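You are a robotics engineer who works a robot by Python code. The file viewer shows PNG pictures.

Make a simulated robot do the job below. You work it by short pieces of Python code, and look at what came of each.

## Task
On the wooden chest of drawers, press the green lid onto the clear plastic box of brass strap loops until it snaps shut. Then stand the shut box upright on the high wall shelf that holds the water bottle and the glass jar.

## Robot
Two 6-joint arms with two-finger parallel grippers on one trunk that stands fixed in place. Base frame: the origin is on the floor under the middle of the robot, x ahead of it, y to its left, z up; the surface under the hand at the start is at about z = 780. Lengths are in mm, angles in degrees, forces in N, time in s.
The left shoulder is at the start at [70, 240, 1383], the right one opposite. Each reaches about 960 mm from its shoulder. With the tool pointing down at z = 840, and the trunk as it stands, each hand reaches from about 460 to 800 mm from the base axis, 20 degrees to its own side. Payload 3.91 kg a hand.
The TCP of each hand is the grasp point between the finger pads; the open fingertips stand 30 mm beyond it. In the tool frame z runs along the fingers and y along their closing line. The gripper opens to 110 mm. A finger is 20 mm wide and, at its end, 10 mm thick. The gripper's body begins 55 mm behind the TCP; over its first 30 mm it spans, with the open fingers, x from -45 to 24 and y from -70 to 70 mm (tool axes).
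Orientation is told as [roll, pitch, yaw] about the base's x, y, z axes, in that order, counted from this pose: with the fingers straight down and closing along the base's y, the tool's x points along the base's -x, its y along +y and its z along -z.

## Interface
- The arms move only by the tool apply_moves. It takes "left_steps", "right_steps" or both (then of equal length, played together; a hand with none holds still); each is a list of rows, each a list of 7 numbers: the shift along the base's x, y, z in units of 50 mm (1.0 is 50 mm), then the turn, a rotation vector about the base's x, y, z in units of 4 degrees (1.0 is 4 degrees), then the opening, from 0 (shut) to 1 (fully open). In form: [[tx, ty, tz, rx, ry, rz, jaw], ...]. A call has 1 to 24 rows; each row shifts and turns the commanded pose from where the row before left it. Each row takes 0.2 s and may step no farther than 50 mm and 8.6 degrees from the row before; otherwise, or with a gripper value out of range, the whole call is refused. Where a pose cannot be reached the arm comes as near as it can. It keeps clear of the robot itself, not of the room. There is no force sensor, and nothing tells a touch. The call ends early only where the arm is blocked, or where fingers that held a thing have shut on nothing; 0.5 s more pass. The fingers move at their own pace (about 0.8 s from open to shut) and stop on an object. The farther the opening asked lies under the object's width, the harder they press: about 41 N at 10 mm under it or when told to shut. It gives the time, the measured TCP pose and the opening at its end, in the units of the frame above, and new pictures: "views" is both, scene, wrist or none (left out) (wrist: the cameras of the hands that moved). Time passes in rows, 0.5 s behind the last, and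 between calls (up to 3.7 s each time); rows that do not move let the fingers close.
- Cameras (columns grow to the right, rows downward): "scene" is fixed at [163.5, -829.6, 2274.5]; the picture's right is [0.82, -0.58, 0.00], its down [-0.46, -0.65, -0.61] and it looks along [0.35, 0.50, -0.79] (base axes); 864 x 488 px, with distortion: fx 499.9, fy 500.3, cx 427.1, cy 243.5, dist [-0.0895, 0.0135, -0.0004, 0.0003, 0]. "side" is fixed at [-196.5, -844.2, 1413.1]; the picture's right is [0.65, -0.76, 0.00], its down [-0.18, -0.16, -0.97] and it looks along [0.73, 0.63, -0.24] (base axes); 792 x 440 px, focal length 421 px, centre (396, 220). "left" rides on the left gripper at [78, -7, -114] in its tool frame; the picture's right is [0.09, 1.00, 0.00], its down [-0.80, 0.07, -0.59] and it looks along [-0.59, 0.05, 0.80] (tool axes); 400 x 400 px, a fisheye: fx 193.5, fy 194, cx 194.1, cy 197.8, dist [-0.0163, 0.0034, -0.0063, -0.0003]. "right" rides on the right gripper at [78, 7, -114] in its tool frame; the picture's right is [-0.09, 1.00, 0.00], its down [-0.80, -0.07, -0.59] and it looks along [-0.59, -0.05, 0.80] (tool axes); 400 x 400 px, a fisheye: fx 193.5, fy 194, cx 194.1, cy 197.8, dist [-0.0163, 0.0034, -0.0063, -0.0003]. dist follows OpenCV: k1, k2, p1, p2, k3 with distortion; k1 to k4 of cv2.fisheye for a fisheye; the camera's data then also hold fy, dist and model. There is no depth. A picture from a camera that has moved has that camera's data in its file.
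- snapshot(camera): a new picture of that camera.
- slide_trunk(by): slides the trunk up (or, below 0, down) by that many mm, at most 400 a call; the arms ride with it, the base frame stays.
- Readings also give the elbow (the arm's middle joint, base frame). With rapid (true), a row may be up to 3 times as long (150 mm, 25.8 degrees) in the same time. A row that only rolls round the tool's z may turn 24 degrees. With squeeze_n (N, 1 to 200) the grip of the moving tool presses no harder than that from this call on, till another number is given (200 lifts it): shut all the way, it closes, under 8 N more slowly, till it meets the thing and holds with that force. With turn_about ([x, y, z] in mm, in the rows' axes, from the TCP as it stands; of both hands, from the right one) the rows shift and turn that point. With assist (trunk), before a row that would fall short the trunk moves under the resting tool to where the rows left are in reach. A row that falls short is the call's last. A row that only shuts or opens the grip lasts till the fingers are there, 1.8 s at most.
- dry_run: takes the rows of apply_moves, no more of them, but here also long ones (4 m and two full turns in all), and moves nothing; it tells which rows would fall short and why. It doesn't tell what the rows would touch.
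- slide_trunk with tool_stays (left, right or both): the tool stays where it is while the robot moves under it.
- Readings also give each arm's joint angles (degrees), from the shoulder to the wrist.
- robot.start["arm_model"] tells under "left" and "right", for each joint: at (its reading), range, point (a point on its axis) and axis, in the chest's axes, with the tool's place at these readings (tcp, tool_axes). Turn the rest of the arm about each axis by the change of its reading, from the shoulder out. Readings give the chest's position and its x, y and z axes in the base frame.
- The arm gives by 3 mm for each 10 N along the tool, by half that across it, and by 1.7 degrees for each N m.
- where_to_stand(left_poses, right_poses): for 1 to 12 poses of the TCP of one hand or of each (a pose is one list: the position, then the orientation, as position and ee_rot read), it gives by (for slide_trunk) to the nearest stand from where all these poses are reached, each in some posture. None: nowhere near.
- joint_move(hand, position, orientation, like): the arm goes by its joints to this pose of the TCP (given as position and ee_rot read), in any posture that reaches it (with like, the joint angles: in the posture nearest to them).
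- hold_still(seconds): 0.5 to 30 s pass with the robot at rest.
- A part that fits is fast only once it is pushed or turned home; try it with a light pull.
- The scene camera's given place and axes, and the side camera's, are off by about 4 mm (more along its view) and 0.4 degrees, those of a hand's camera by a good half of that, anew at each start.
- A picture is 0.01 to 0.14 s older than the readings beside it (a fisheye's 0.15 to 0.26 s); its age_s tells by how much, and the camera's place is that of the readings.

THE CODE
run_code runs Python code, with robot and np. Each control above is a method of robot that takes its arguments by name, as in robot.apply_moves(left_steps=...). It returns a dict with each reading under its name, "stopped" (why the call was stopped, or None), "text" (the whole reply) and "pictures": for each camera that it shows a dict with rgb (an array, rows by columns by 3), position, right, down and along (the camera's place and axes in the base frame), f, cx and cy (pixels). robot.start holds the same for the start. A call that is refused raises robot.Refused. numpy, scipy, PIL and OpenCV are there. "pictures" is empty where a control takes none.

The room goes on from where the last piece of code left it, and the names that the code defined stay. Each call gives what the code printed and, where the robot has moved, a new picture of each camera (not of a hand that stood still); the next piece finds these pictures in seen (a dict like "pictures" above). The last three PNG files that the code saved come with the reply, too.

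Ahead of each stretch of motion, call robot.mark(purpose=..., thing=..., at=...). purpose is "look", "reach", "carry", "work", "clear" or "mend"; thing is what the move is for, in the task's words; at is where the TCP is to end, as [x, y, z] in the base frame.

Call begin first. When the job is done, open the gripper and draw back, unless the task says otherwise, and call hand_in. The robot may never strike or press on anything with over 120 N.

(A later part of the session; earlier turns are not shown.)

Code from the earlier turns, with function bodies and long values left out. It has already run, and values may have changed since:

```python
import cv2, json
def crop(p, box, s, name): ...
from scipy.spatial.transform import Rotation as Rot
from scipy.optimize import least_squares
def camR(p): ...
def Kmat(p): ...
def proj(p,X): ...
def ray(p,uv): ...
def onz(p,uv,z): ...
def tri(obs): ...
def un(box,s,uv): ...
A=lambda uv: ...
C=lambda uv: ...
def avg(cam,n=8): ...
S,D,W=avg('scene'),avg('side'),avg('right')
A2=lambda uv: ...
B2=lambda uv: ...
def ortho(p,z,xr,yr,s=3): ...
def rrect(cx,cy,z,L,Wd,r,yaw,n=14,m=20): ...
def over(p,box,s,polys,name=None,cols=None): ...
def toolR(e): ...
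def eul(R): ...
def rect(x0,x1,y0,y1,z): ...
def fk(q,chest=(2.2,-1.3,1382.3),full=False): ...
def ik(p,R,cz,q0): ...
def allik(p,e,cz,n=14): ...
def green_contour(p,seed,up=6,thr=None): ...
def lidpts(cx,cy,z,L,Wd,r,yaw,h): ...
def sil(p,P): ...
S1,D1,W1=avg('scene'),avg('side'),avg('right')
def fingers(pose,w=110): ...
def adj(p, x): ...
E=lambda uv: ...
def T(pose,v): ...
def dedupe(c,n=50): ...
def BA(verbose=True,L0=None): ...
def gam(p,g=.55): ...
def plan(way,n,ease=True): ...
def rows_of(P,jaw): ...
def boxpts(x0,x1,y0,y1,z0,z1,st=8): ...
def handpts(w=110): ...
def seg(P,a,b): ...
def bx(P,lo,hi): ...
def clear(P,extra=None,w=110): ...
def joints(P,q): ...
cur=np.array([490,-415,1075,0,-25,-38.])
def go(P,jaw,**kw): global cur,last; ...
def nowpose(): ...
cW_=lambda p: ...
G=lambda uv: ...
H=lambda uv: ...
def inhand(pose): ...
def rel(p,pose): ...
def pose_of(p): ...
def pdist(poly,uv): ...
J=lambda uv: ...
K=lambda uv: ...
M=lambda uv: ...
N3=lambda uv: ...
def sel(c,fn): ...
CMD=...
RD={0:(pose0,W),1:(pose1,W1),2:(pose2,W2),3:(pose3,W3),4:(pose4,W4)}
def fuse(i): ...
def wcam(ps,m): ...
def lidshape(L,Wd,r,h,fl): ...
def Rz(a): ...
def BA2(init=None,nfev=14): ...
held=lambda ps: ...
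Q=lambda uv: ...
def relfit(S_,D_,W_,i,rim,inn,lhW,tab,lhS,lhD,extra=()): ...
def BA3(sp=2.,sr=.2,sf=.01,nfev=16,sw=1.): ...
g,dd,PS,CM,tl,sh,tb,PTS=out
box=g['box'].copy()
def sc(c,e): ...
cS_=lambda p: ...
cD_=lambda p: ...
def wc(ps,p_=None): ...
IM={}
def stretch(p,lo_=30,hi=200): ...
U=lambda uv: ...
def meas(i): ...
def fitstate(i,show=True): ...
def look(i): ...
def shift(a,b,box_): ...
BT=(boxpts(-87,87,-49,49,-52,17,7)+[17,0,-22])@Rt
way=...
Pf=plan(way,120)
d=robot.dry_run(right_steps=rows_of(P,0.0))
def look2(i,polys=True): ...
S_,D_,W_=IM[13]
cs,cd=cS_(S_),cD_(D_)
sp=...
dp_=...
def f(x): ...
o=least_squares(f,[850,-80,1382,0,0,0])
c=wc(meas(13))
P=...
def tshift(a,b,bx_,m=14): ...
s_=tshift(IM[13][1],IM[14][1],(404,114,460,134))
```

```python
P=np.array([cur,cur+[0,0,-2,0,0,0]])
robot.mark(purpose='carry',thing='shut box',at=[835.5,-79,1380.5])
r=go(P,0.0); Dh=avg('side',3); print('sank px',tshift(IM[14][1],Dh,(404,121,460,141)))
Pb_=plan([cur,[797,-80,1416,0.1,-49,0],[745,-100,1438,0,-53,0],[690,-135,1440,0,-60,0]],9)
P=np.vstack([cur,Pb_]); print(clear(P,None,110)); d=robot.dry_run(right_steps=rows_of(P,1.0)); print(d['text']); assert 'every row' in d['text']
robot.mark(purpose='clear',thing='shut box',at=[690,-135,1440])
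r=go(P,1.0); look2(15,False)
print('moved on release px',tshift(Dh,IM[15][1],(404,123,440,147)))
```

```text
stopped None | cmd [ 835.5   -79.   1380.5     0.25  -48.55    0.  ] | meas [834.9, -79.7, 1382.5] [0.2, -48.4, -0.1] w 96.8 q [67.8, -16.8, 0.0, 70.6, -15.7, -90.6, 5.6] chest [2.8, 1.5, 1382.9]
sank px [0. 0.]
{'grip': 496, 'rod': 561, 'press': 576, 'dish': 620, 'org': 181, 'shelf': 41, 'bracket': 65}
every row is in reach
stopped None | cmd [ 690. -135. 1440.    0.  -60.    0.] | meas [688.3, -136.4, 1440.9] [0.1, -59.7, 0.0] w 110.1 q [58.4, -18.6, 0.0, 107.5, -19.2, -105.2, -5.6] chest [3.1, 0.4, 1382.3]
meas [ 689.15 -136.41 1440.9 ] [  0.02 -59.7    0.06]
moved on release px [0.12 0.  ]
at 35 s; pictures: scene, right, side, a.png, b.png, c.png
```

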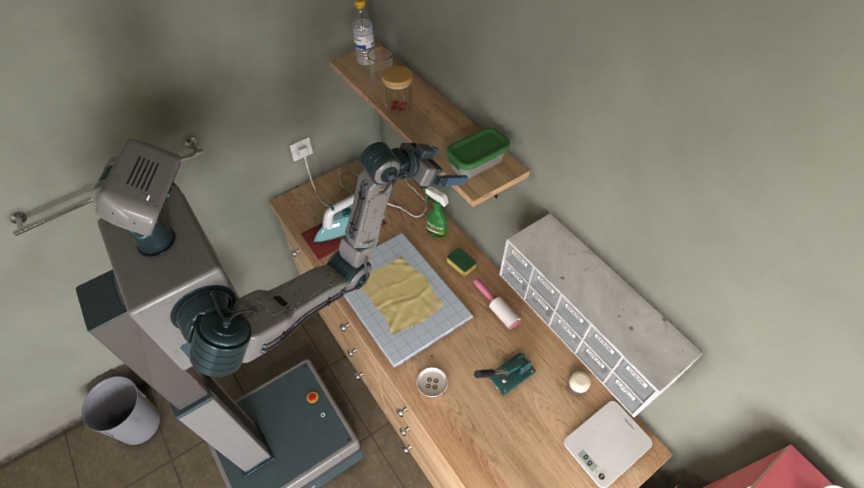

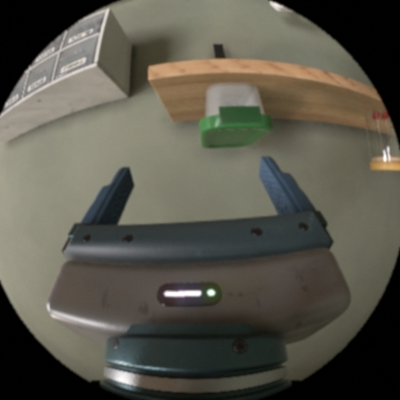

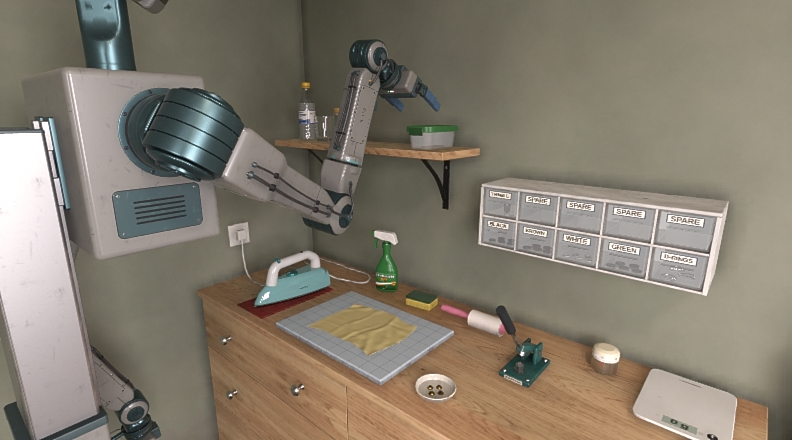

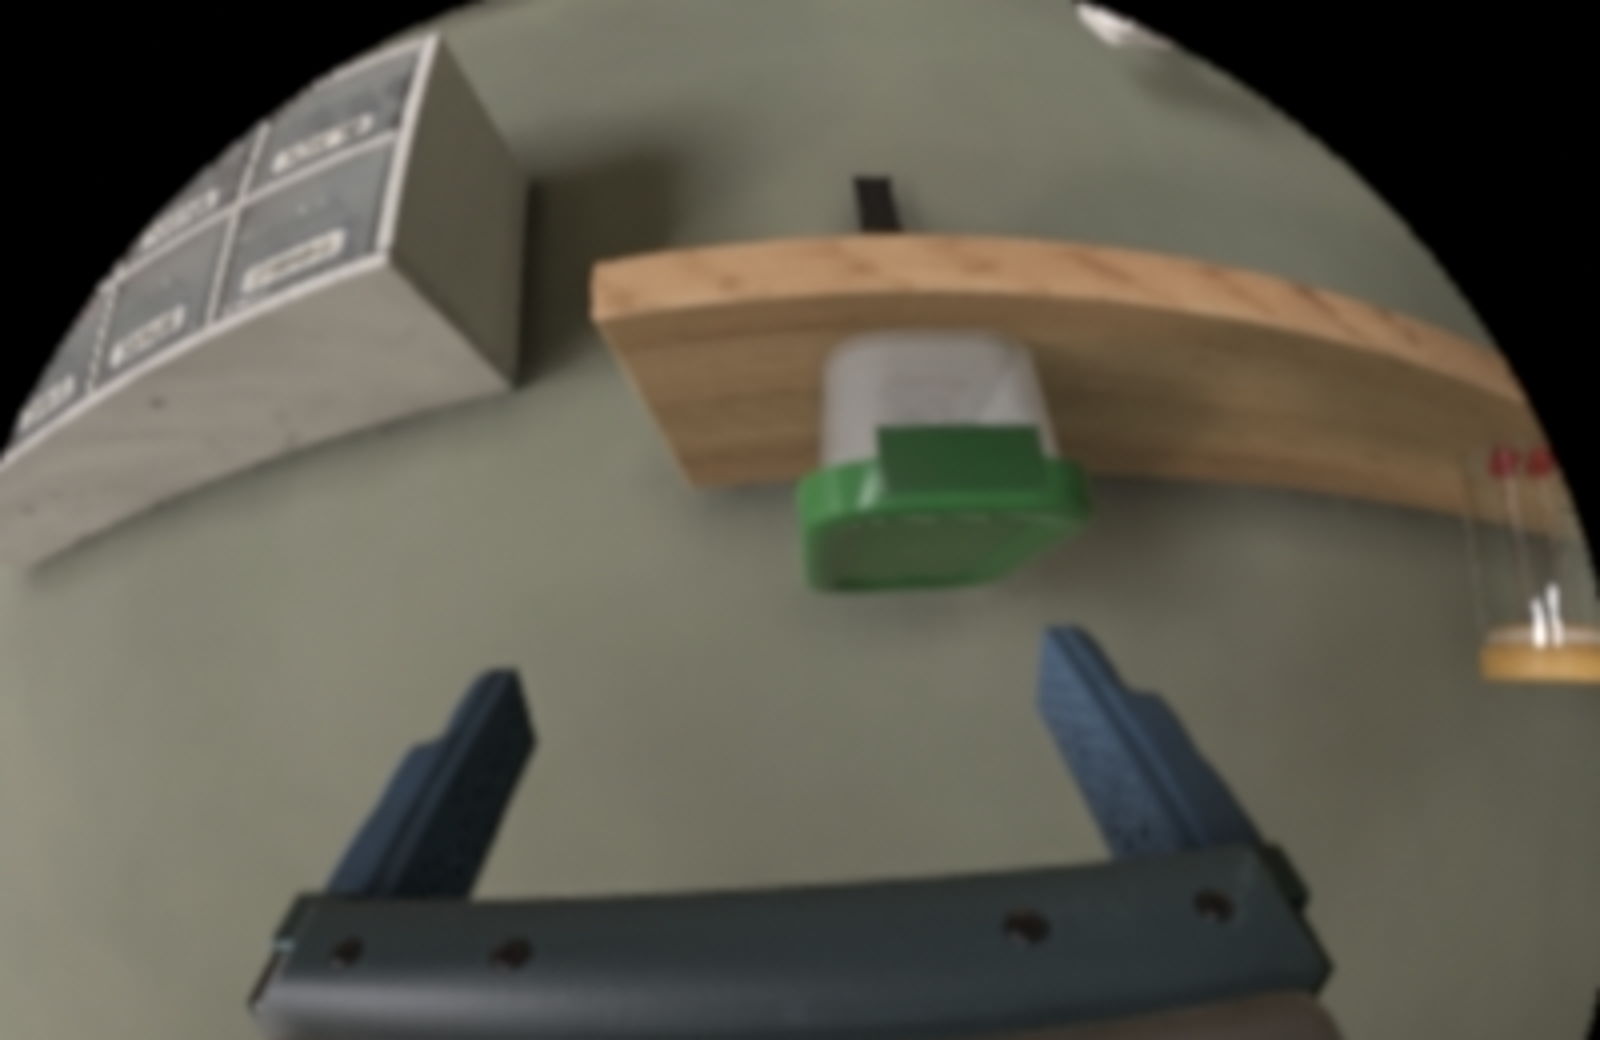

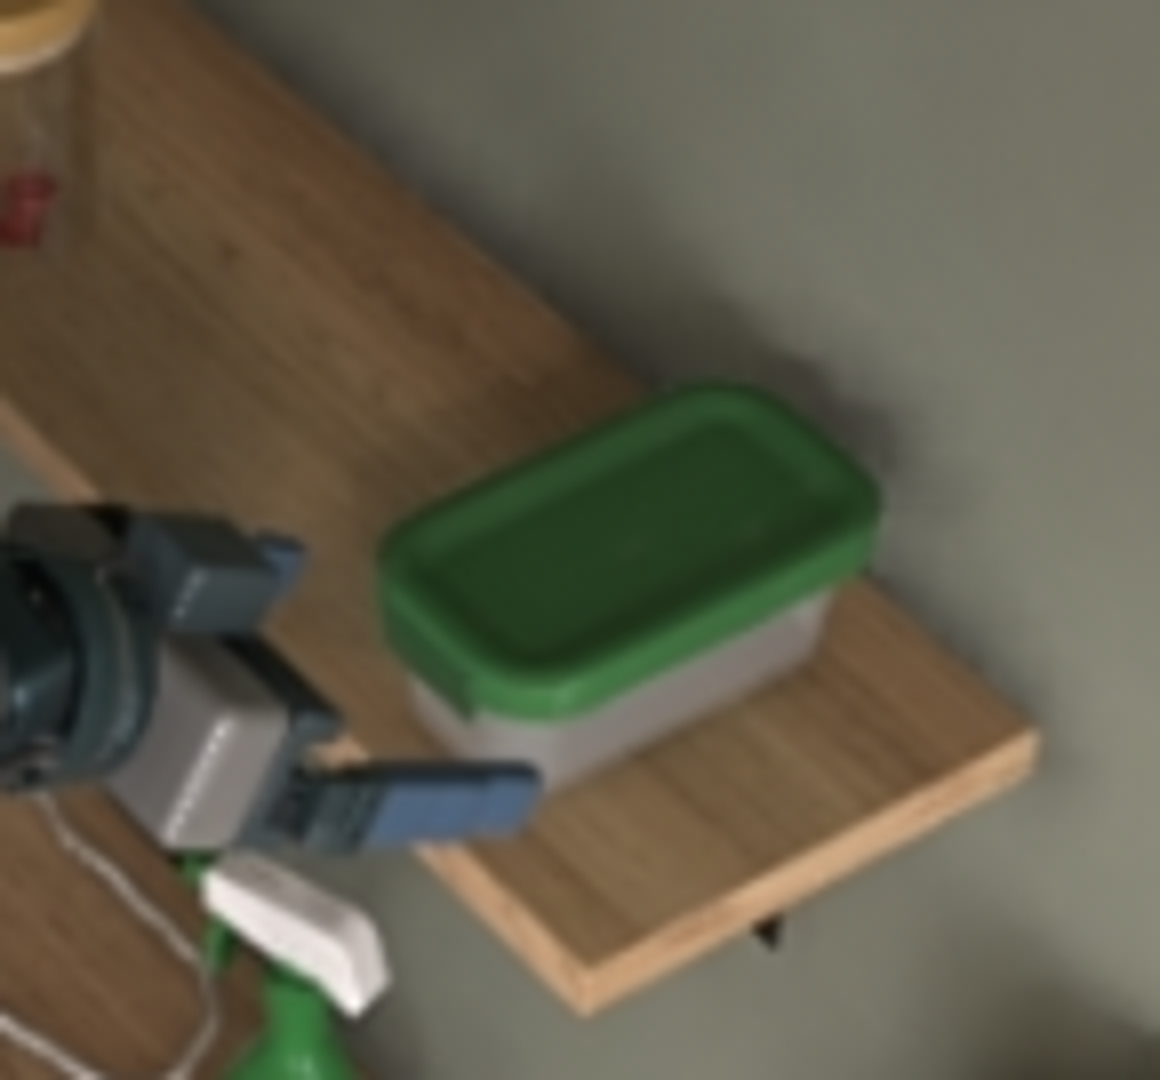

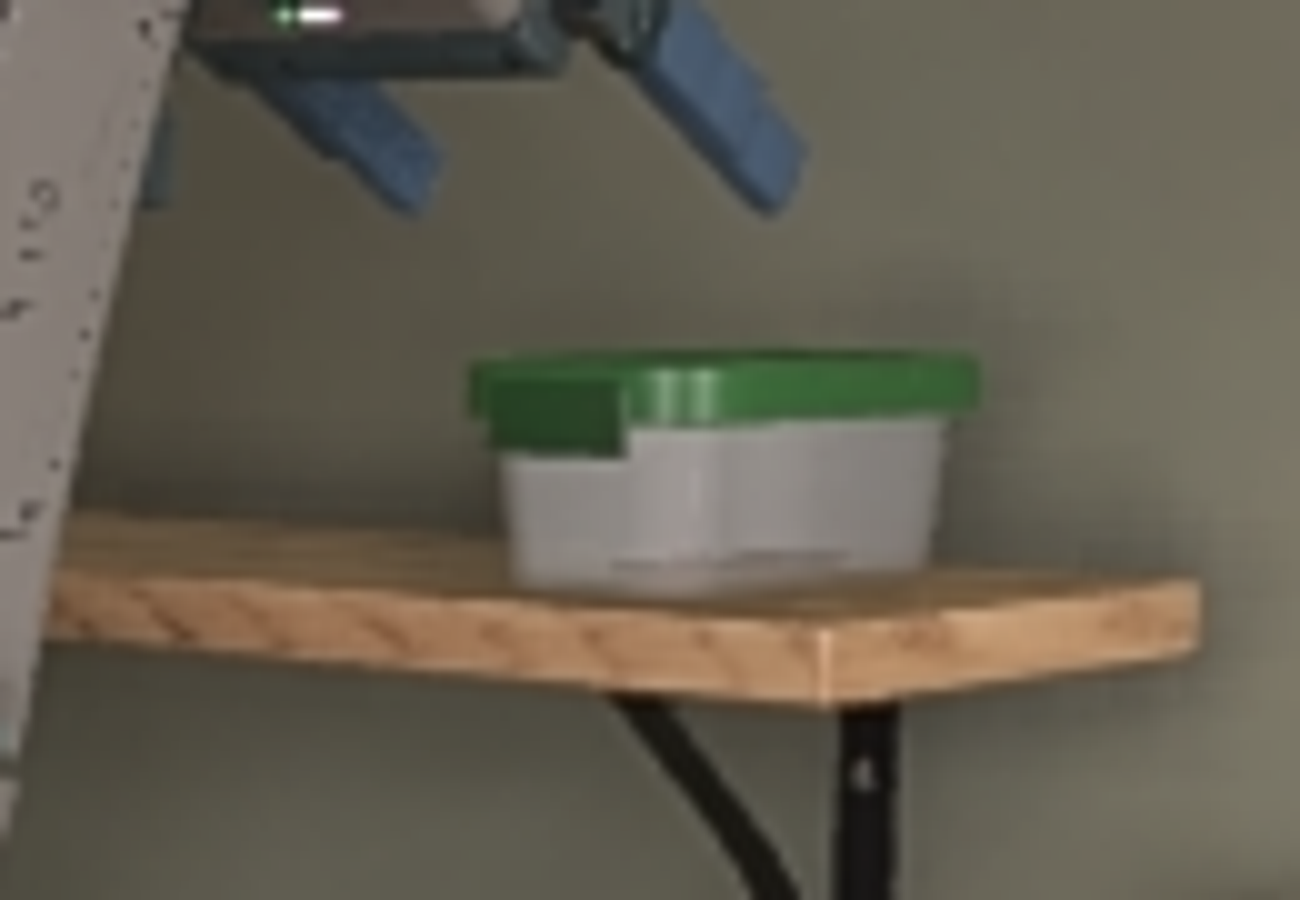

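```python
Se=IM[15][0]
for n,b_ in dict(dish=(415,366,449,394),press=(495,366,537,395),handle=(474,372,496,380),roller=(485,295,524,326),jar=(381,64,415,112),bottle=(350,16,378,66),glass=(366,46,395,68),spray=(425,203,448,238),scale=(565,402,652,470),pot=(567,370,592,395)).items():
    print(n,tshift(S1,Se,b_,6))
```

```text
dish [2.25 2.  ]
press [0. 0.]
handle [0.12 0.  ]
roller [-0.12  0.12]
jar [-0.12  0.  ]
bottle [0. 0.]
glass [0. 0.]
spray [0. 0.]
scale [0. 0.]
pot [0. 0.]
at 35 s; pictures: none, as the robot has not moved
```

```python
print(tshift(S,Se,(415,366,449,398),6), tshift(D,IM[15][1],(413,372,452,396),6))
```

```text
[0. 0.] [0. 0.]
at 35 s; pictures: none, as the robot has not moved
```

Request:
hand_in()

```text
Handed in.
```

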